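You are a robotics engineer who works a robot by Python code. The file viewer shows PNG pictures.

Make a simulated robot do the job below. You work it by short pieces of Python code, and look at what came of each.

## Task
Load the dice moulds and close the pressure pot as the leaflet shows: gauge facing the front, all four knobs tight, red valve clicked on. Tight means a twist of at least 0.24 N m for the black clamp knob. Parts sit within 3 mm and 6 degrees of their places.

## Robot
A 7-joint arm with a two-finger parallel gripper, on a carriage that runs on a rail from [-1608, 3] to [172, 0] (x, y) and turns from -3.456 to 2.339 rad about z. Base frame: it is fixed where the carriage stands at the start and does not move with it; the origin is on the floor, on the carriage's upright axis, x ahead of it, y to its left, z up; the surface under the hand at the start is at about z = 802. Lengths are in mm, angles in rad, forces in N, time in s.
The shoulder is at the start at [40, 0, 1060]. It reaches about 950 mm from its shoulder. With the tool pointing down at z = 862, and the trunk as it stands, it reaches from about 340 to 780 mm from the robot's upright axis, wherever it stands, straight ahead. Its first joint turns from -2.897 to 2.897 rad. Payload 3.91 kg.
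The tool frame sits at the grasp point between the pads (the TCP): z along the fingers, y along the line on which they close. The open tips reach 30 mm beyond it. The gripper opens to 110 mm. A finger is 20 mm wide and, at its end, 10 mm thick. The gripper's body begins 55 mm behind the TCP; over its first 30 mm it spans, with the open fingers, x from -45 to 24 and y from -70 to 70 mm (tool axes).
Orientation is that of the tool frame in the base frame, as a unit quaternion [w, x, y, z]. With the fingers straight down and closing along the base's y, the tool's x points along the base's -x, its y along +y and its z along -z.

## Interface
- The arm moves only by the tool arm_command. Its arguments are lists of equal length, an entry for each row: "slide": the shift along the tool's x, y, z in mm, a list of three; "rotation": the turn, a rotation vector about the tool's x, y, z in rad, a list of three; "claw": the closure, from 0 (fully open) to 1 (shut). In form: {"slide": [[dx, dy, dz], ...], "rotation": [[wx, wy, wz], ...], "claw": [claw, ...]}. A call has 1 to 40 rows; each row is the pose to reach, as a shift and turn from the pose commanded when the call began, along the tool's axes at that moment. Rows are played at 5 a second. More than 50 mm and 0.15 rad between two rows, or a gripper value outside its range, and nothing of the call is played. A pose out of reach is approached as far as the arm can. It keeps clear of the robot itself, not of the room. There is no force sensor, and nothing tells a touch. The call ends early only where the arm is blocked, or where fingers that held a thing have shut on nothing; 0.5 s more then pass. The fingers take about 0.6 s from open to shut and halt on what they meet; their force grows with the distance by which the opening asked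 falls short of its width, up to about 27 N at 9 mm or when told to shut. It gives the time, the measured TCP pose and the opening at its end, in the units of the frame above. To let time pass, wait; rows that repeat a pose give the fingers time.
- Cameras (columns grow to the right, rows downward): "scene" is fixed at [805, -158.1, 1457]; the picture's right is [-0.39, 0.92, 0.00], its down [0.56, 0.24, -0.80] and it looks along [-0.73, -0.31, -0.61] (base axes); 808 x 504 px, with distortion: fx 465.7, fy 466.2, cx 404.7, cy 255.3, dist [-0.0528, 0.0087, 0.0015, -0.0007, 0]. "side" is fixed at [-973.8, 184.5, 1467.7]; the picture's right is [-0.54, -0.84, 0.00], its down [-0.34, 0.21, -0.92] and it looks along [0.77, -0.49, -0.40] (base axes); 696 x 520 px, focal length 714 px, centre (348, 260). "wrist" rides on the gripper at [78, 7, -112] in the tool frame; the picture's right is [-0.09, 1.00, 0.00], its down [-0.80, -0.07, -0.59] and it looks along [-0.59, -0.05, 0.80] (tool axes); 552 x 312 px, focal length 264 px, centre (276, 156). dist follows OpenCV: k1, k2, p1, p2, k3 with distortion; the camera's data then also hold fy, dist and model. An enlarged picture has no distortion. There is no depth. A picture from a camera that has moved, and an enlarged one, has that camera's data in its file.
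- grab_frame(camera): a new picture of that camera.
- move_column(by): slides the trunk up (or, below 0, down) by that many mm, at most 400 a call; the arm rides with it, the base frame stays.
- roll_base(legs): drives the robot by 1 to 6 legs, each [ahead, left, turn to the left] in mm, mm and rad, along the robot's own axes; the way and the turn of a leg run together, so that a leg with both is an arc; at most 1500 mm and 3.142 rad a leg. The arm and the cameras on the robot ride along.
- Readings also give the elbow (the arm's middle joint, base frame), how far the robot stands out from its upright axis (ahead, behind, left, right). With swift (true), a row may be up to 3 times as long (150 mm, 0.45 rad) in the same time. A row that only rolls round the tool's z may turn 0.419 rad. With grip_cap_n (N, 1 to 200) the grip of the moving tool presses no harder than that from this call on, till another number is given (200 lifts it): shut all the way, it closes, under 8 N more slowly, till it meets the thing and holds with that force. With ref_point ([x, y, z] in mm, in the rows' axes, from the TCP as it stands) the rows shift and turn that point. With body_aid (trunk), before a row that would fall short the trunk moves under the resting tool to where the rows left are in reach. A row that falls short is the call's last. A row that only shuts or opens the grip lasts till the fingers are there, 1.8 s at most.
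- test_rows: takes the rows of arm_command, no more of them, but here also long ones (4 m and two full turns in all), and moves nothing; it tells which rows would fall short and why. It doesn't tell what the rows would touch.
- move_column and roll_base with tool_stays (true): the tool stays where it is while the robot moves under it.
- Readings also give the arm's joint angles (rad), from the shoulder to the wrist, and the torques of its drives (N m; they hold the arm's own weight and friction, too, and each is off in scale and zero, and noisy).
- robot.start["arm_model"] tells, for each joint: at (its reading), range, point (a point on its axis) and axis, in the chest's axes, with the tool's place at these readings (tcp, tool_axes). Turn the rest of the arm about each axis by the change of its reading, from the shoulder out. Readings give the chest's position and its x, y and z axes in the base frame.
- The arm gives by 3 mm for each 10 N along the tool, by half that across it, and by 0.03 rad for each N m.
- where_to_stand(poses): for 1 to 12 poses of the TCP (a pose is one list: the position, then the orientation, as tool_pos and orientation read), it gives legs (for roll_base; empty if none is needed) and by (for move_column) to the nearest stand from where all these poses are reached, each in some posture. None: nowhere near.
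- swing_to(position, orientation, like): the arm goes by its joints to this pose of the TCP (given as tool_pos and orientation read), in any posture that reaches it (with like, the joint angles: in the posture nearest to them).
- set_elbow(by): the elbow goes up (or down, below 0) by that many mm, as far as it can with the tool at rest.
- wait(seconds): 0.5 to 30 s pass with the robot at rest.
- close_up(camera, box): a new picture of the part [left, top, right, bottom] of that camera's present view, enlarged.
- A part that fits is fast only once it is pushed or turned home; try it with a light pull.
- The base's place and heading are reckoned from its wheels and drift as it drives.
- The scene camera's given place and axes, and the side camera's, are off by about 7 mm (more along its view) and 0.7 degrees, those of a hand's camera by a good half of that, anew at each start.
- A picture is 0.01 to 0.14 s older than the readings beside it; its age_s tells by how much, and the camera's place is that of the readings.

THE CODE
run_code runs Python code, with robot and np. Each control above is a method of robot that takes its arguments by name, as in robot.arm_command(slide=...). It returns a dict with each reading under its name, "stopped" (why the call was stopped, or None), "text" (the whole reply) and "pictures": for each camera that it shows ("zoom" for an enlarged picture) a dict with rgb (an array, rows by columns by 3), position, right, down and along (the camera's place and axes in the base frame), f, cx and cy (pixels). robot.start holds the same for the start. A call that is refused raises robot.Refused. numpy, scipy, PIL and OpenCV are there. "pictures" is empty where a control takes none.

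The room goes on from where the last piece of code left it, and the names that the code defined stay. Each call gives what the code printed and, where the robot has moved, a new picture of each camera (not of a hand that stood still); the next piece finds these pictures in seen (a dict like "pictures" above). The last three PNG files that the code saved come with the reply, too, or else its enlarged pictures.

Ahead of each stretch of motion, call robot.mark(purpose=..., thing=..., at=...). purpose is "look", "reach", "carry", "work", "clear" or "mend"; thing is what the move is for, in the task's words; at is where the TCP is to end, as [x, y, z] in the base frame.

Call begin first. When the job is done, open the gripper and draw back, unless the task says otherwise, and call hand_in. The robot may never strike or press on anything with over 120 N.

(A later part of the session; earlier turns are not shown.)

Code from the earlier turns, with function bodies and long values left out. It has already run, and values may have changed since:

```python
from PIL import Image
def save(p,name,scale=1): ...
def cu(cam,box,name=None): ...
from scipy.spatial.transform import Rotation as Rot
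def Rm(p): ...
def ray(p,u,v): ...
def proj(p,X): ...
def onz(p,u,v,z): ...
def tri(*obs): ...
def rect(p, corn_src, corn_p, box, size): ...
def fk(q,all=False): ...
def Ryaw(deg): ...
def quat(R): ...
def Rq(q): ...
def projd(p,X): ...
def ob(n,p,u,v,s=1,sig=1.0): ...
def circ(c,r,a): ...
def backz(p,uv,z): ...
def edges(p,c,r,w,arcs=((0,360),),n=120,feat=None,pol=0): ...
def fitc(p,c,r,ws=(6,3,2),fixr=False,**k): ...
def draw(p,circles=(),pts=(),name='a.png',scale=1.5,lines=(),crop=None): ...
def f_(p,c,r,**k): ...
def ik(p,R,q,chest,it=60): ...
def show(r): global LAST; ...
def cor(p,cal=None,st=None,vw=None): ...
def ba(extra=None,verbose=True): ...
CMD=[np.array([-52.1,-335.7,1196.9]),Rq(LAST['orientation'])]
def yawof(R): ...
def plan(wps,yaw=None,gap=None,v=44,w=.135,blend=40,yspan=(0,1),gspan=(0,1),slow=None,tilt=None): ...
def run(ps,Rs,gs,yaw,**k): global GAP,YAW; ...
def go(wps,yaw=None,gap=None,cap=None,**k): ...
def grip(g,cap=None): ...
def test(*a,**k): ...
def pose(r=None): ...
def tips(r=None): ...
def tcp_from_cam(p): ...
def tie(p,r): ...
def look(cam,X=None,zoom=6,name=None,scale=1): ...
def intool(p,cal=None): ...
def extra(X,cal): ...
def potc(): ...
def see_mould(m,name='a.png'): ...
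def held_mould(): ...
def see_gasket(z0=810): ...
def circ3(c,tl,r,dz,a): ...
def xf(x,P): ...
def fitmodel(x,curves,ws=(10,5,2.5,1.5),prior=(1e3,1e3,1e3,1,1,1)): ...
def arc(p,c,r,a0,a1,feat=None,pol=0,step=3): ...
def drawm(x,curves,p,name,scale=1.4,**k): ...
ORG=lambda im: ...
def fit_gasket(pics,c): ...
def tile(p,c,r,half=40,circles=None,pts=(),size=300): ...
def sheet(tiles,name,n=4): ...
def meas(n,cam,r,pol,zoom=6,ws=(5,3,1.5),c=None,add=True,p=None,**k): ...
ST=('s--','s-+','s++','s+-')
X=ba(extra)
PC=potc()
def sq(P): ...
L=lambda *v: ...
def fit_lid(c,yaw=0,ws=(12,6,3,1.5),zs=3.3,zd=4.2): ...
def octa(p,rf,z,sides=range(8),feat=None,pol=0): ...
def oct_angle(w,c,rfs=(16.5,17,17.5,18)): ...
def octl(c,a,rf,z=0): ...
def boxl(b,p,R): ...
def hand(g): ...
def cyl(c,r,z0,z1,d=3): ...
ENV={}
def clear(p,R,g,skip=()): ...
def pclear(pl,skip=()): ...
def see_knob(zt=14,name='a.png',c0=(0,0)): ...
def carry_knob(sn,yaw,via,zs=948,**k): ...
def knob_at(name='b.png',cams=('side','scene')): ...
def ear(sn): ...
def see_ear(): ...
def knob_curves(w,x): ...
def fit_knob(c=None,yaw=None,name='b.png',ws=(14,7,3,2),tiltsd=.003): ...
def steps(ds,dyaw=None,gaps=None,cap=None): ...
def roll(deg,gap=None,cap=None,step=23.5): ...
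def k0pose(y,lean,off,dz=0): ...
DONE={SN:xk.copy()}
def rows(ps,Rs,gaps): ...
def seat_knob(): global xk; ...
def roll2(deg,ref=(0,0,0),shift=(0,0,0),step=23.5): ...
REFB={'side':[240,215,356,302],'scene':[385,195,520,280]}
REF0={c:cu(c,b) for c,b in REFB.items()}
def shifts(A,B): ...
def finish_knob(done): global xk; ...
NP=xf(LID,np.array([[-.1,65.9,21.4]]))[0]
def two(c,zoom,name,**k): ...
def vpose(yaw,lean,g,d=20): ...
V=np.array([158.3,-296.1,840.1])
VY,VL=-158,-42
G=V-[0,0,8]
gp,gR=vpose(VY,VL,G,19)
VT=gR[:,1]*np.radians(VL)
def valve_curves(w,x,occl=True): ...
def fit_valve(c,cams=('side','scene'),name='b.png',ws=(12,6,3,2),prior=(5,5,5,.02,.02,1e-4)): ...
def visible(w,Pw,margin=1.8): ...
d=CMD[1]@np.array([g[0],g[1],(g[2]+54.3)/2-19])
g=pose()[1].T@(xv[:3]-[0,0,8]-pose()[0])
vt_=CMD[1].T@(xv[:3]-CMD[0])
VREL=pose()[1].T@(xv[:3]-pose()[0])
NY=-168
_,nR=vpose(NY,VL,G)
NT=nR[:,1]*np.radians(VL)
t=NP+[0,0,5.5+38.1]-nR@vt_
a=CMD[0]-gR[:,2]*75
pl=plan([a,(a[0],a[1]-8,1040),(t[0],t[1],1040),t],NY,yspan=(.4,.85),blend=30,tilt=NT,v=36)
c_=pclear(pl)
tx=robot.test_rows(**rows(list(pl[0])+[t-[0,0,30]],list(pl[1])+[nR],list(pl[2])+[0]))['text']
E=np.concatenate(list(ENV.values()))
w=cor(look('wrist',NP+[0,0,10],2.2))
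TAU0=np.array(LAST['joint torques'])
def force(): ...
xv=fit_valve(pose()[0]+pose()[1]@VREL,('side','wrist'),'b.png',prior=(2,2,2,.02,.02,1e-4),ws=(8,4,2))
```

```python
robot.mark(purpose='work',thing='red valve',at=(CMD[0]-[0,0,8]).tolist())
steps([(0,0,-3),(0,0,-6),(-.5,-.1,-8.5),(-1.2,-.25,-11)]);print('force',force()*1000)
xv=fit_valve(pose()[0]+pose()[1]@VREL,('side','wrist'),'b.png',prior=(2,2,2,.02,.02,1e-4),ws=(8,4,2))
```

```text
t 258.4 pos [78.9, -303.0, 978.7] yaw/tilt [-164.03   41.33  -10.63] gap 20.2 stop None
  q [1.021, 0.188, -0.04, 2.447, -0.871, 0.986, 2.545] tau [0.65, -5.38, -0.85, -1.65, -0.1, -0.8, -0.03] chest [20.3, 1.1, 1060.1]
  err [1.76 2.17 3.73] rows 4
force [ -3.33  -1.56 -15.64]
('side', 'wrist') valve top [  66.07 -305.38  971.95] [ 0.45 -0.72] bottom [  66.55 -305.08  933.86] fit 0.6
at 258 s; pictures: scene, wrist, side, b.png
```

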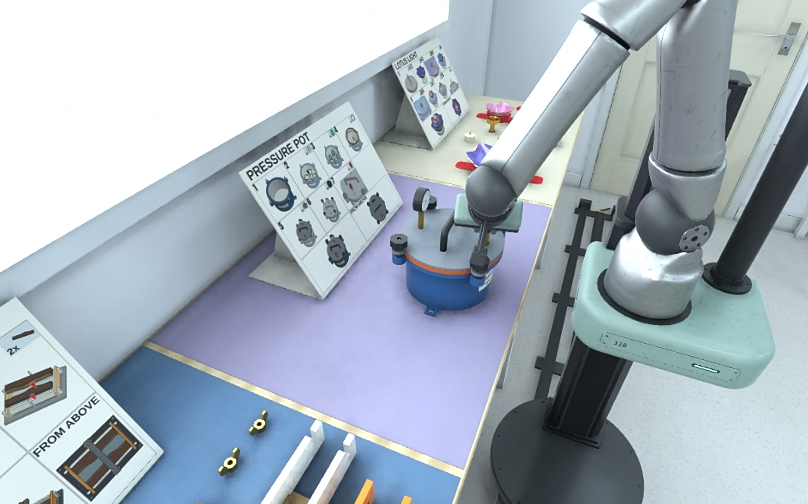

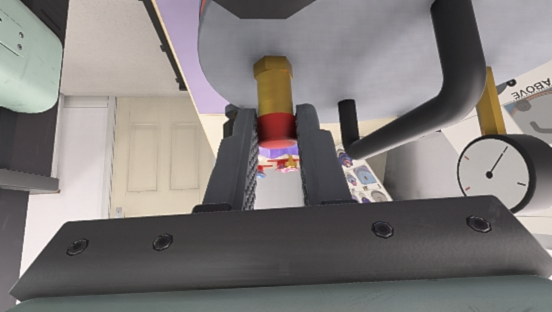

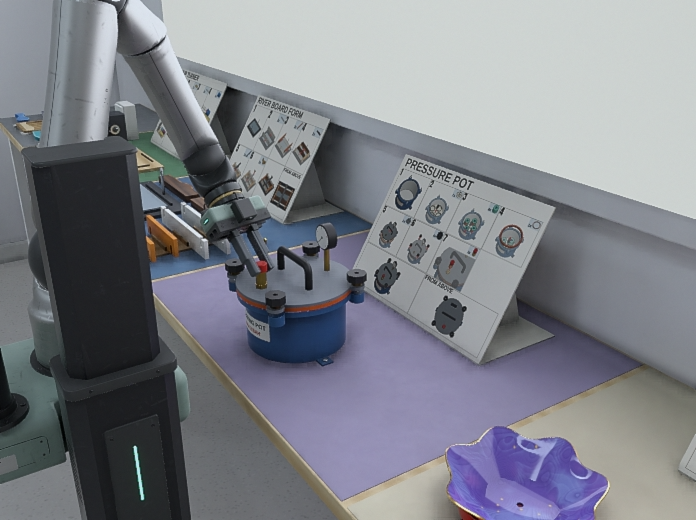

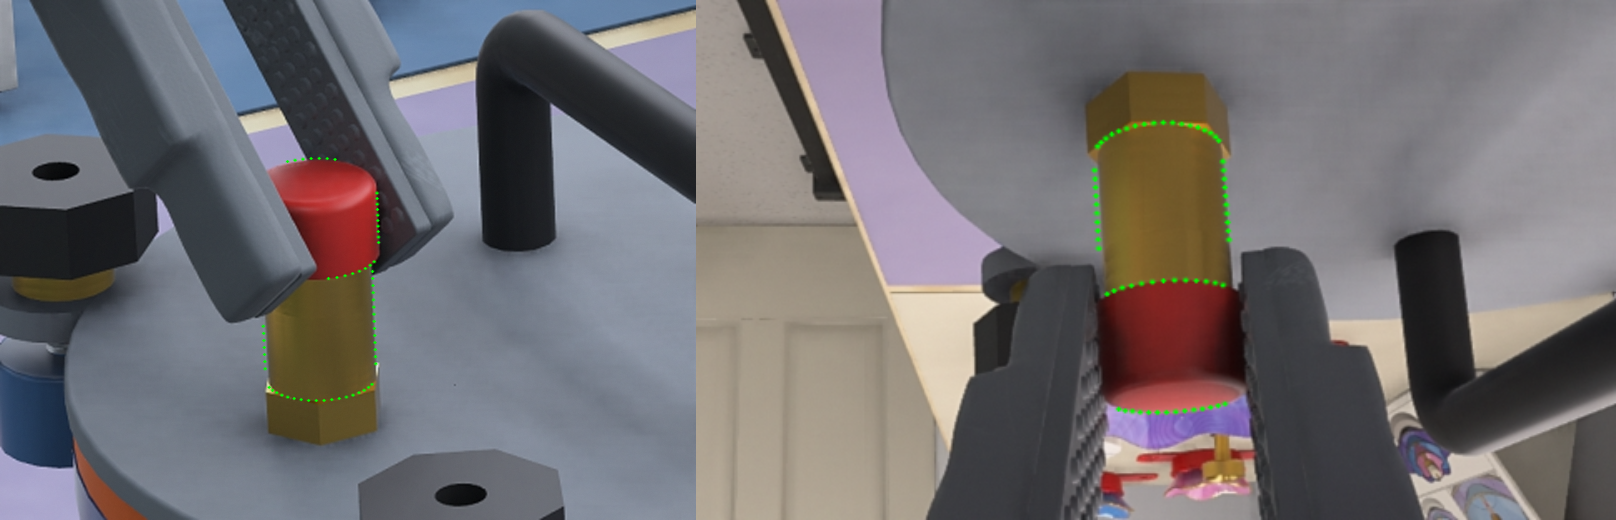

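```python
def vz():
    return fit_valve(np.r_[NP[:2],971.7],('side',),None,prior=(.02,.02,3,.004,.004,1e-4),ws=(14,6,3,2))[2]
z_a=vz();A=look('side',NP,14)
steps([(.7,.15,3),(1.4,.3,5.5),(1.7,.4,7)]);print('force',force()*1000)
z_b=vz();B=look('side',NP,14);print(z_b-z_a)
Image.fromarray(np.hstack([A['rgb'],B['rgb']]).astype(np.uint8)).save('a.png')
```

```text
('side',) valve top [  66.72 -305.44  971.57] [ 0.45 -0.01] bottom [  66.73 -305.15  933.47] fit 0.62
t 259.2 pos [78.5, -303.1, 979.0] yaw/tilt [-163.91   40.86  -10.47] gap 20.2 stop None
  q [1.023, 0.18, -0.044, 2.449, -0.864, 0.981, 2.532] tau [1.3, -12.68, -1.49, -5.11, -1.33, 2.14, -0.11] chest [20.5, -0.3, 1058.0]
  err [-0.34  1.67 -2.97] rows 3
force [-3.59  0.19 10.95]
('side',) valve top [  66.72 -305.45  971.54] [ 0.36 -0.08] bottom [  66.77 -305.21  933.44] fit 0.715
-0.03815260911358109
at 259 s; pictures: scene, wrist, side, a.png
```

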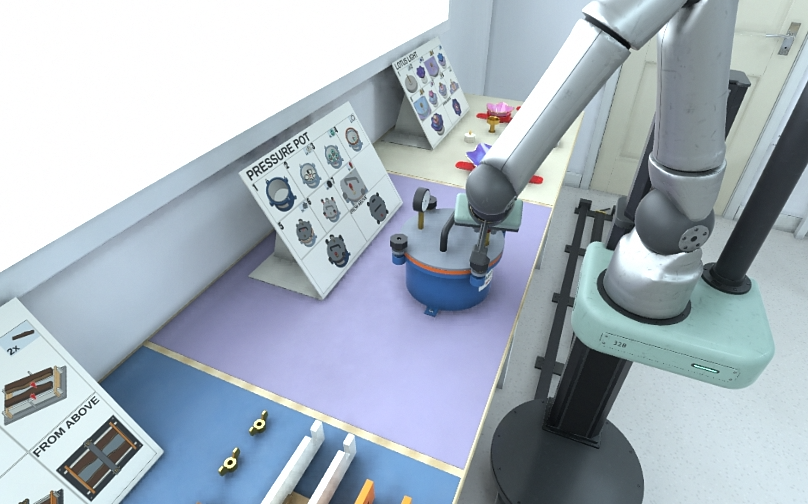

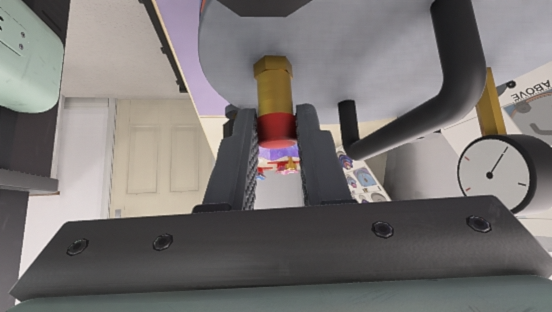

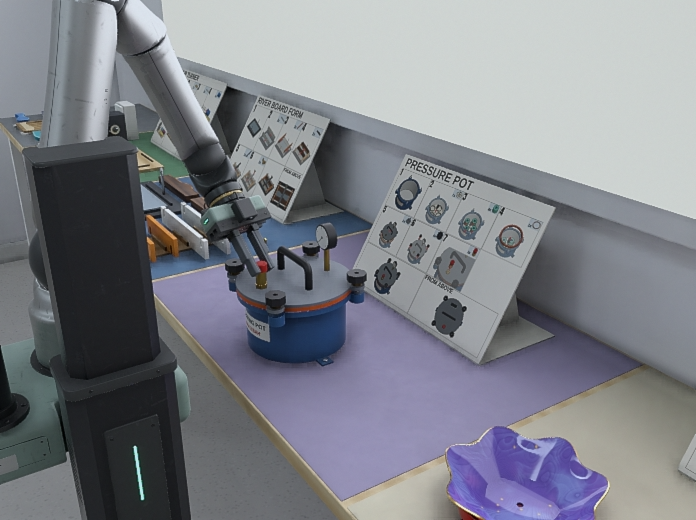

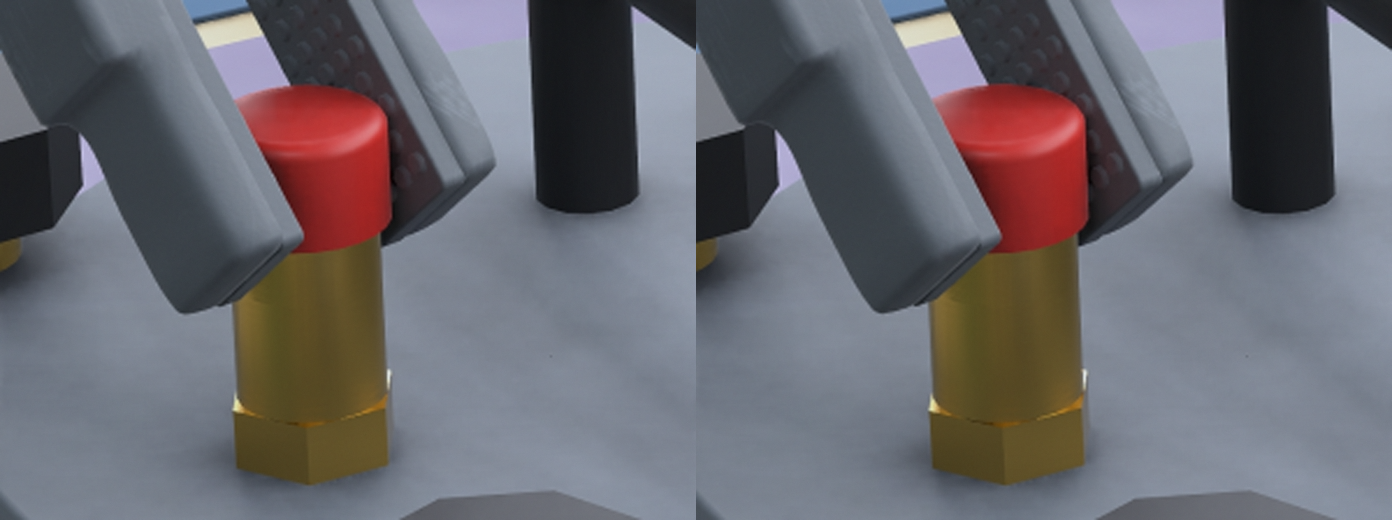

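```python
ENV['valve']=cyl(NP,11,933,972)
robot.mark(purpose='clear',thing='red valve',at=[190,-330,1120])
grip(44)
a=CMD[0]-CMD[1][:,2]*75
pl=plan([a,(190,-330,1120)],NY,80,yspan=(.3,1),gspan=(.3,1),blend=30,tilt=NT*.5,v=30)
c_=pclear(pl);tx=robot.test_rows(**rows(*pl[:3]))['text'];print(c_,tx,max(Rot.from_matrix(a.T@b).magnitude() for a,b in zip(pl[1],pl[1][1:])));assert c_[0]>5 and 'every' in tx
run(*pl)
REF2={c:cu(c,b) for c,b in REFB.items()};shifts(REF0,REF2)
for SN in ST:
    x=fit_knob(np.r_[X[SN][:2],DONE[SN][2]],np.degrees(DONE[SN][5]),name=None,ws=(4,2));print('  ',SN,'turned since',round(np.degrees(x[5]-DONE[SN][5]),2))
xv=fit_valve(np.r_[NP[:2],971.6],name=None,ws=(6,3,2))
look('scene',PC,3.3,'a.png',1.4);look('side',PC,3.8,'b.png',1.4);
```

```text
t 259.9 pos [78.7, -302.9, 980.6] yaw/tilt [-164.03   40.98  -10.44] gap 44.4 stop None
  q [1.021, 0.178, -0.042, 2.445, -0.866, 0.99, 2.532] tau [-0.23, -9.24, 0.14, -3.93, -0.43, 0.64, -0.04] chest [20.3, -0.1, 1058.4]
  err [-0.14  1.87 -1.37] rows 1
(9.2, 'valve', 8, 0) every row is in reach 0.08090306789421314
t 262.1 pos [189.8, -329.7, 1118.5] yaw/tilt [-167.1    20.72   -4.71] gap 78.3 stop None
  q [0.976, -0.007, -0.021, 2.047, -0.365, 1.257, 2.073] tau [0.35, -8.98, 0.1, -6.38, -0.45, 0.09, -0.09] chest [20.3, 0.0, 1058.3]
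  err [-0.2  0.3 -1.5] rows 9
side {'nipple': ([0.56, 0.273], 0.312), 'foot+': ([-0.012, -0.041], 0.999), 'foot-': ([-0.014, -0.052], 0.998), 'gaugefoot': ([0.018, -0.184], 0.998), 'dial': ([0.005, 0.007], 0.999)}
scene {'nipple': ([-1.048, 1.264], 0.42), 'foot+': ([-0.027, 0.053], 0.996), 'foot-': ([-0.016, 0.082], 0.995), 'gaugefoot': ([-0.038, 0.031], 0.994), 'dial': ([-0.06, -0.351], 0.757)}
knob top [ -14.14 -452.65  947.5 ] [   0.27   -0.11 -242.01] bottom-stud [  0.04  -0.08 -17.27] above lid -0.05 fit 0.23
   s-- turned since 0.04
knob top [ -14.05 -291.63  947.24] [   0.1    -0.24 -203.78] bottom-stud [ -0.11  -0.09 -17.19] above lid -0.04 fit 0.23
   s-+ turned since -0.05
knob top [ 147.   -291.75  947.25] [   0.04   -0.19 -221.38] bottom-stud [ -0.13   0.01 -17.2 ] above lid -0.02 fit 0.255
   s++ turned since -0.3
knob top [ 146.91 -452.79  947.54] [  -0.     -0.19 -203.47] bottom-stud [  0.02  -0.01 -17.23] above lid -0.01 fit 0.255
   s+- turned since -0.2
('side', 'scene') valve top [  66.43 -305.77  971.74] [ 0.97 -0.58] bottom [  66.81 -305.12  933.65] fit 0.27
at 262 s; pictures: scene, wrist, side, a.png, b.png
```

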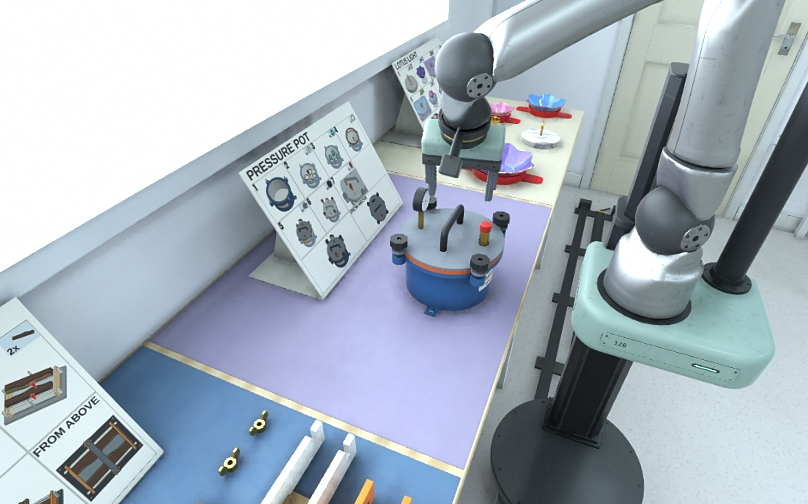

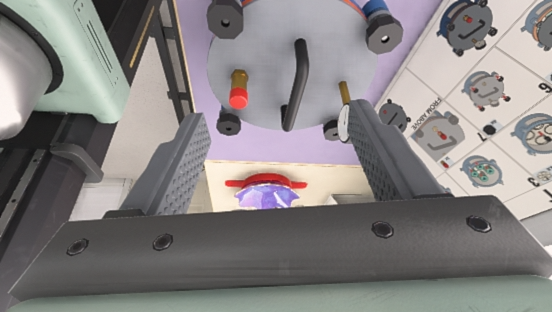

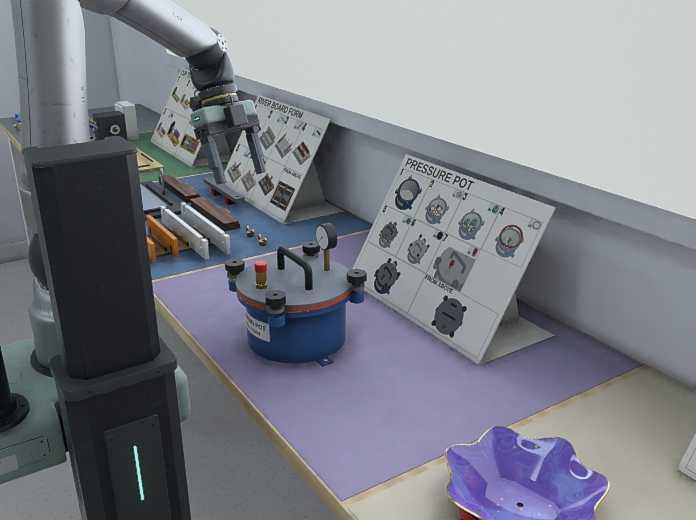

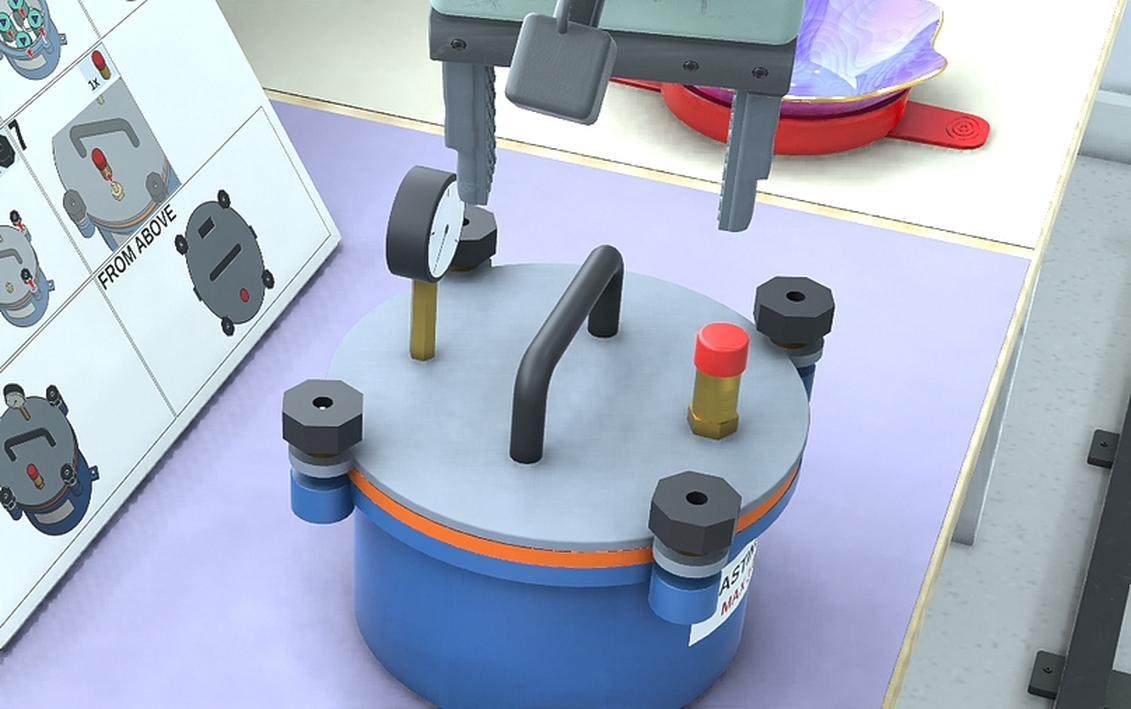

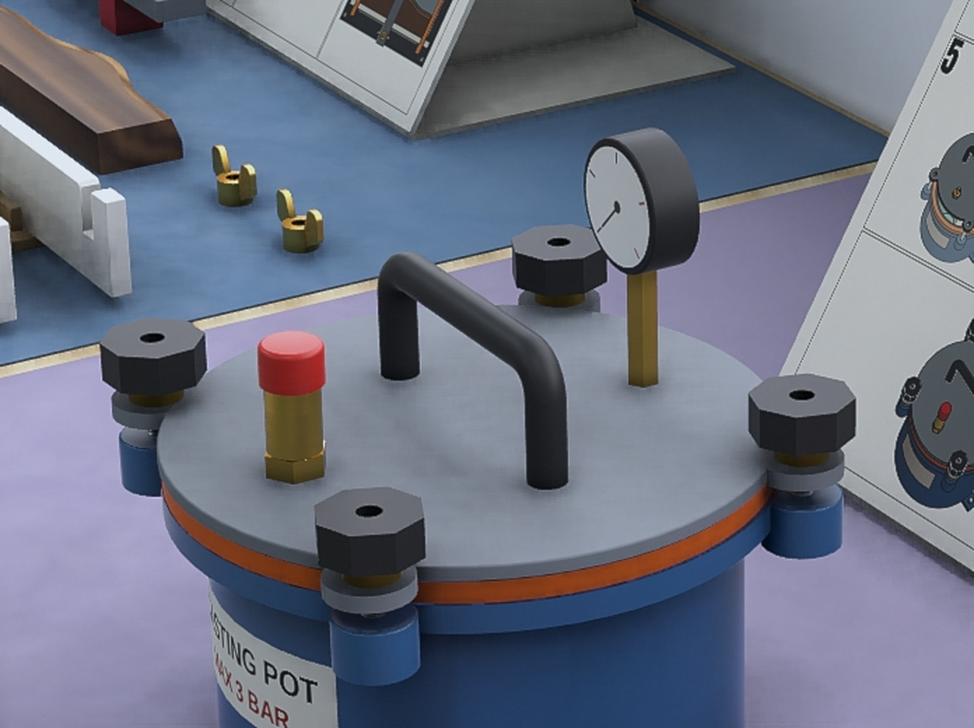

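```python
from PIL import Image
r = robot.grab_frame(camera="scene")
Image.fromarray(r["pictures"]["scene"]["rgb"]).save("final_scene.png")
r2 = robot.grab_frame(camera="wrist")
Image.fromarray(r2["pictures"]["wrist"]["rgb"]).save("final_wrist.png")
print(r["text"][:800])
```

```text
taken
at 262 s; pictures: final_scene.png, final_wrist.png
```

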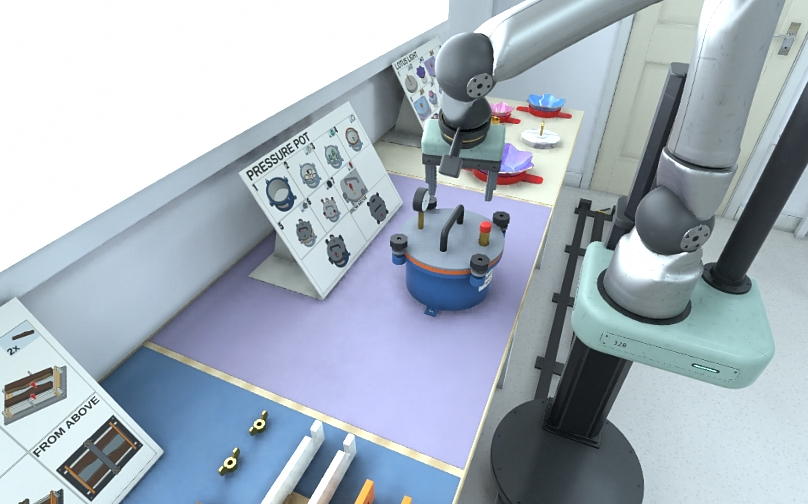

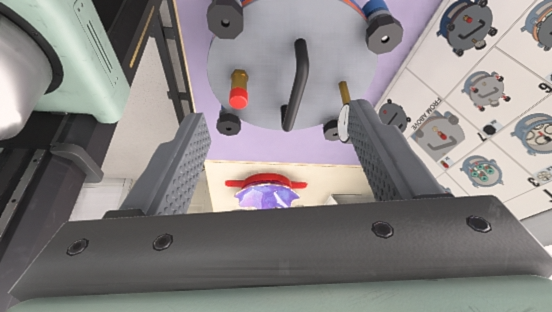

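Request:
hand_in()

```text
Handed in.
```

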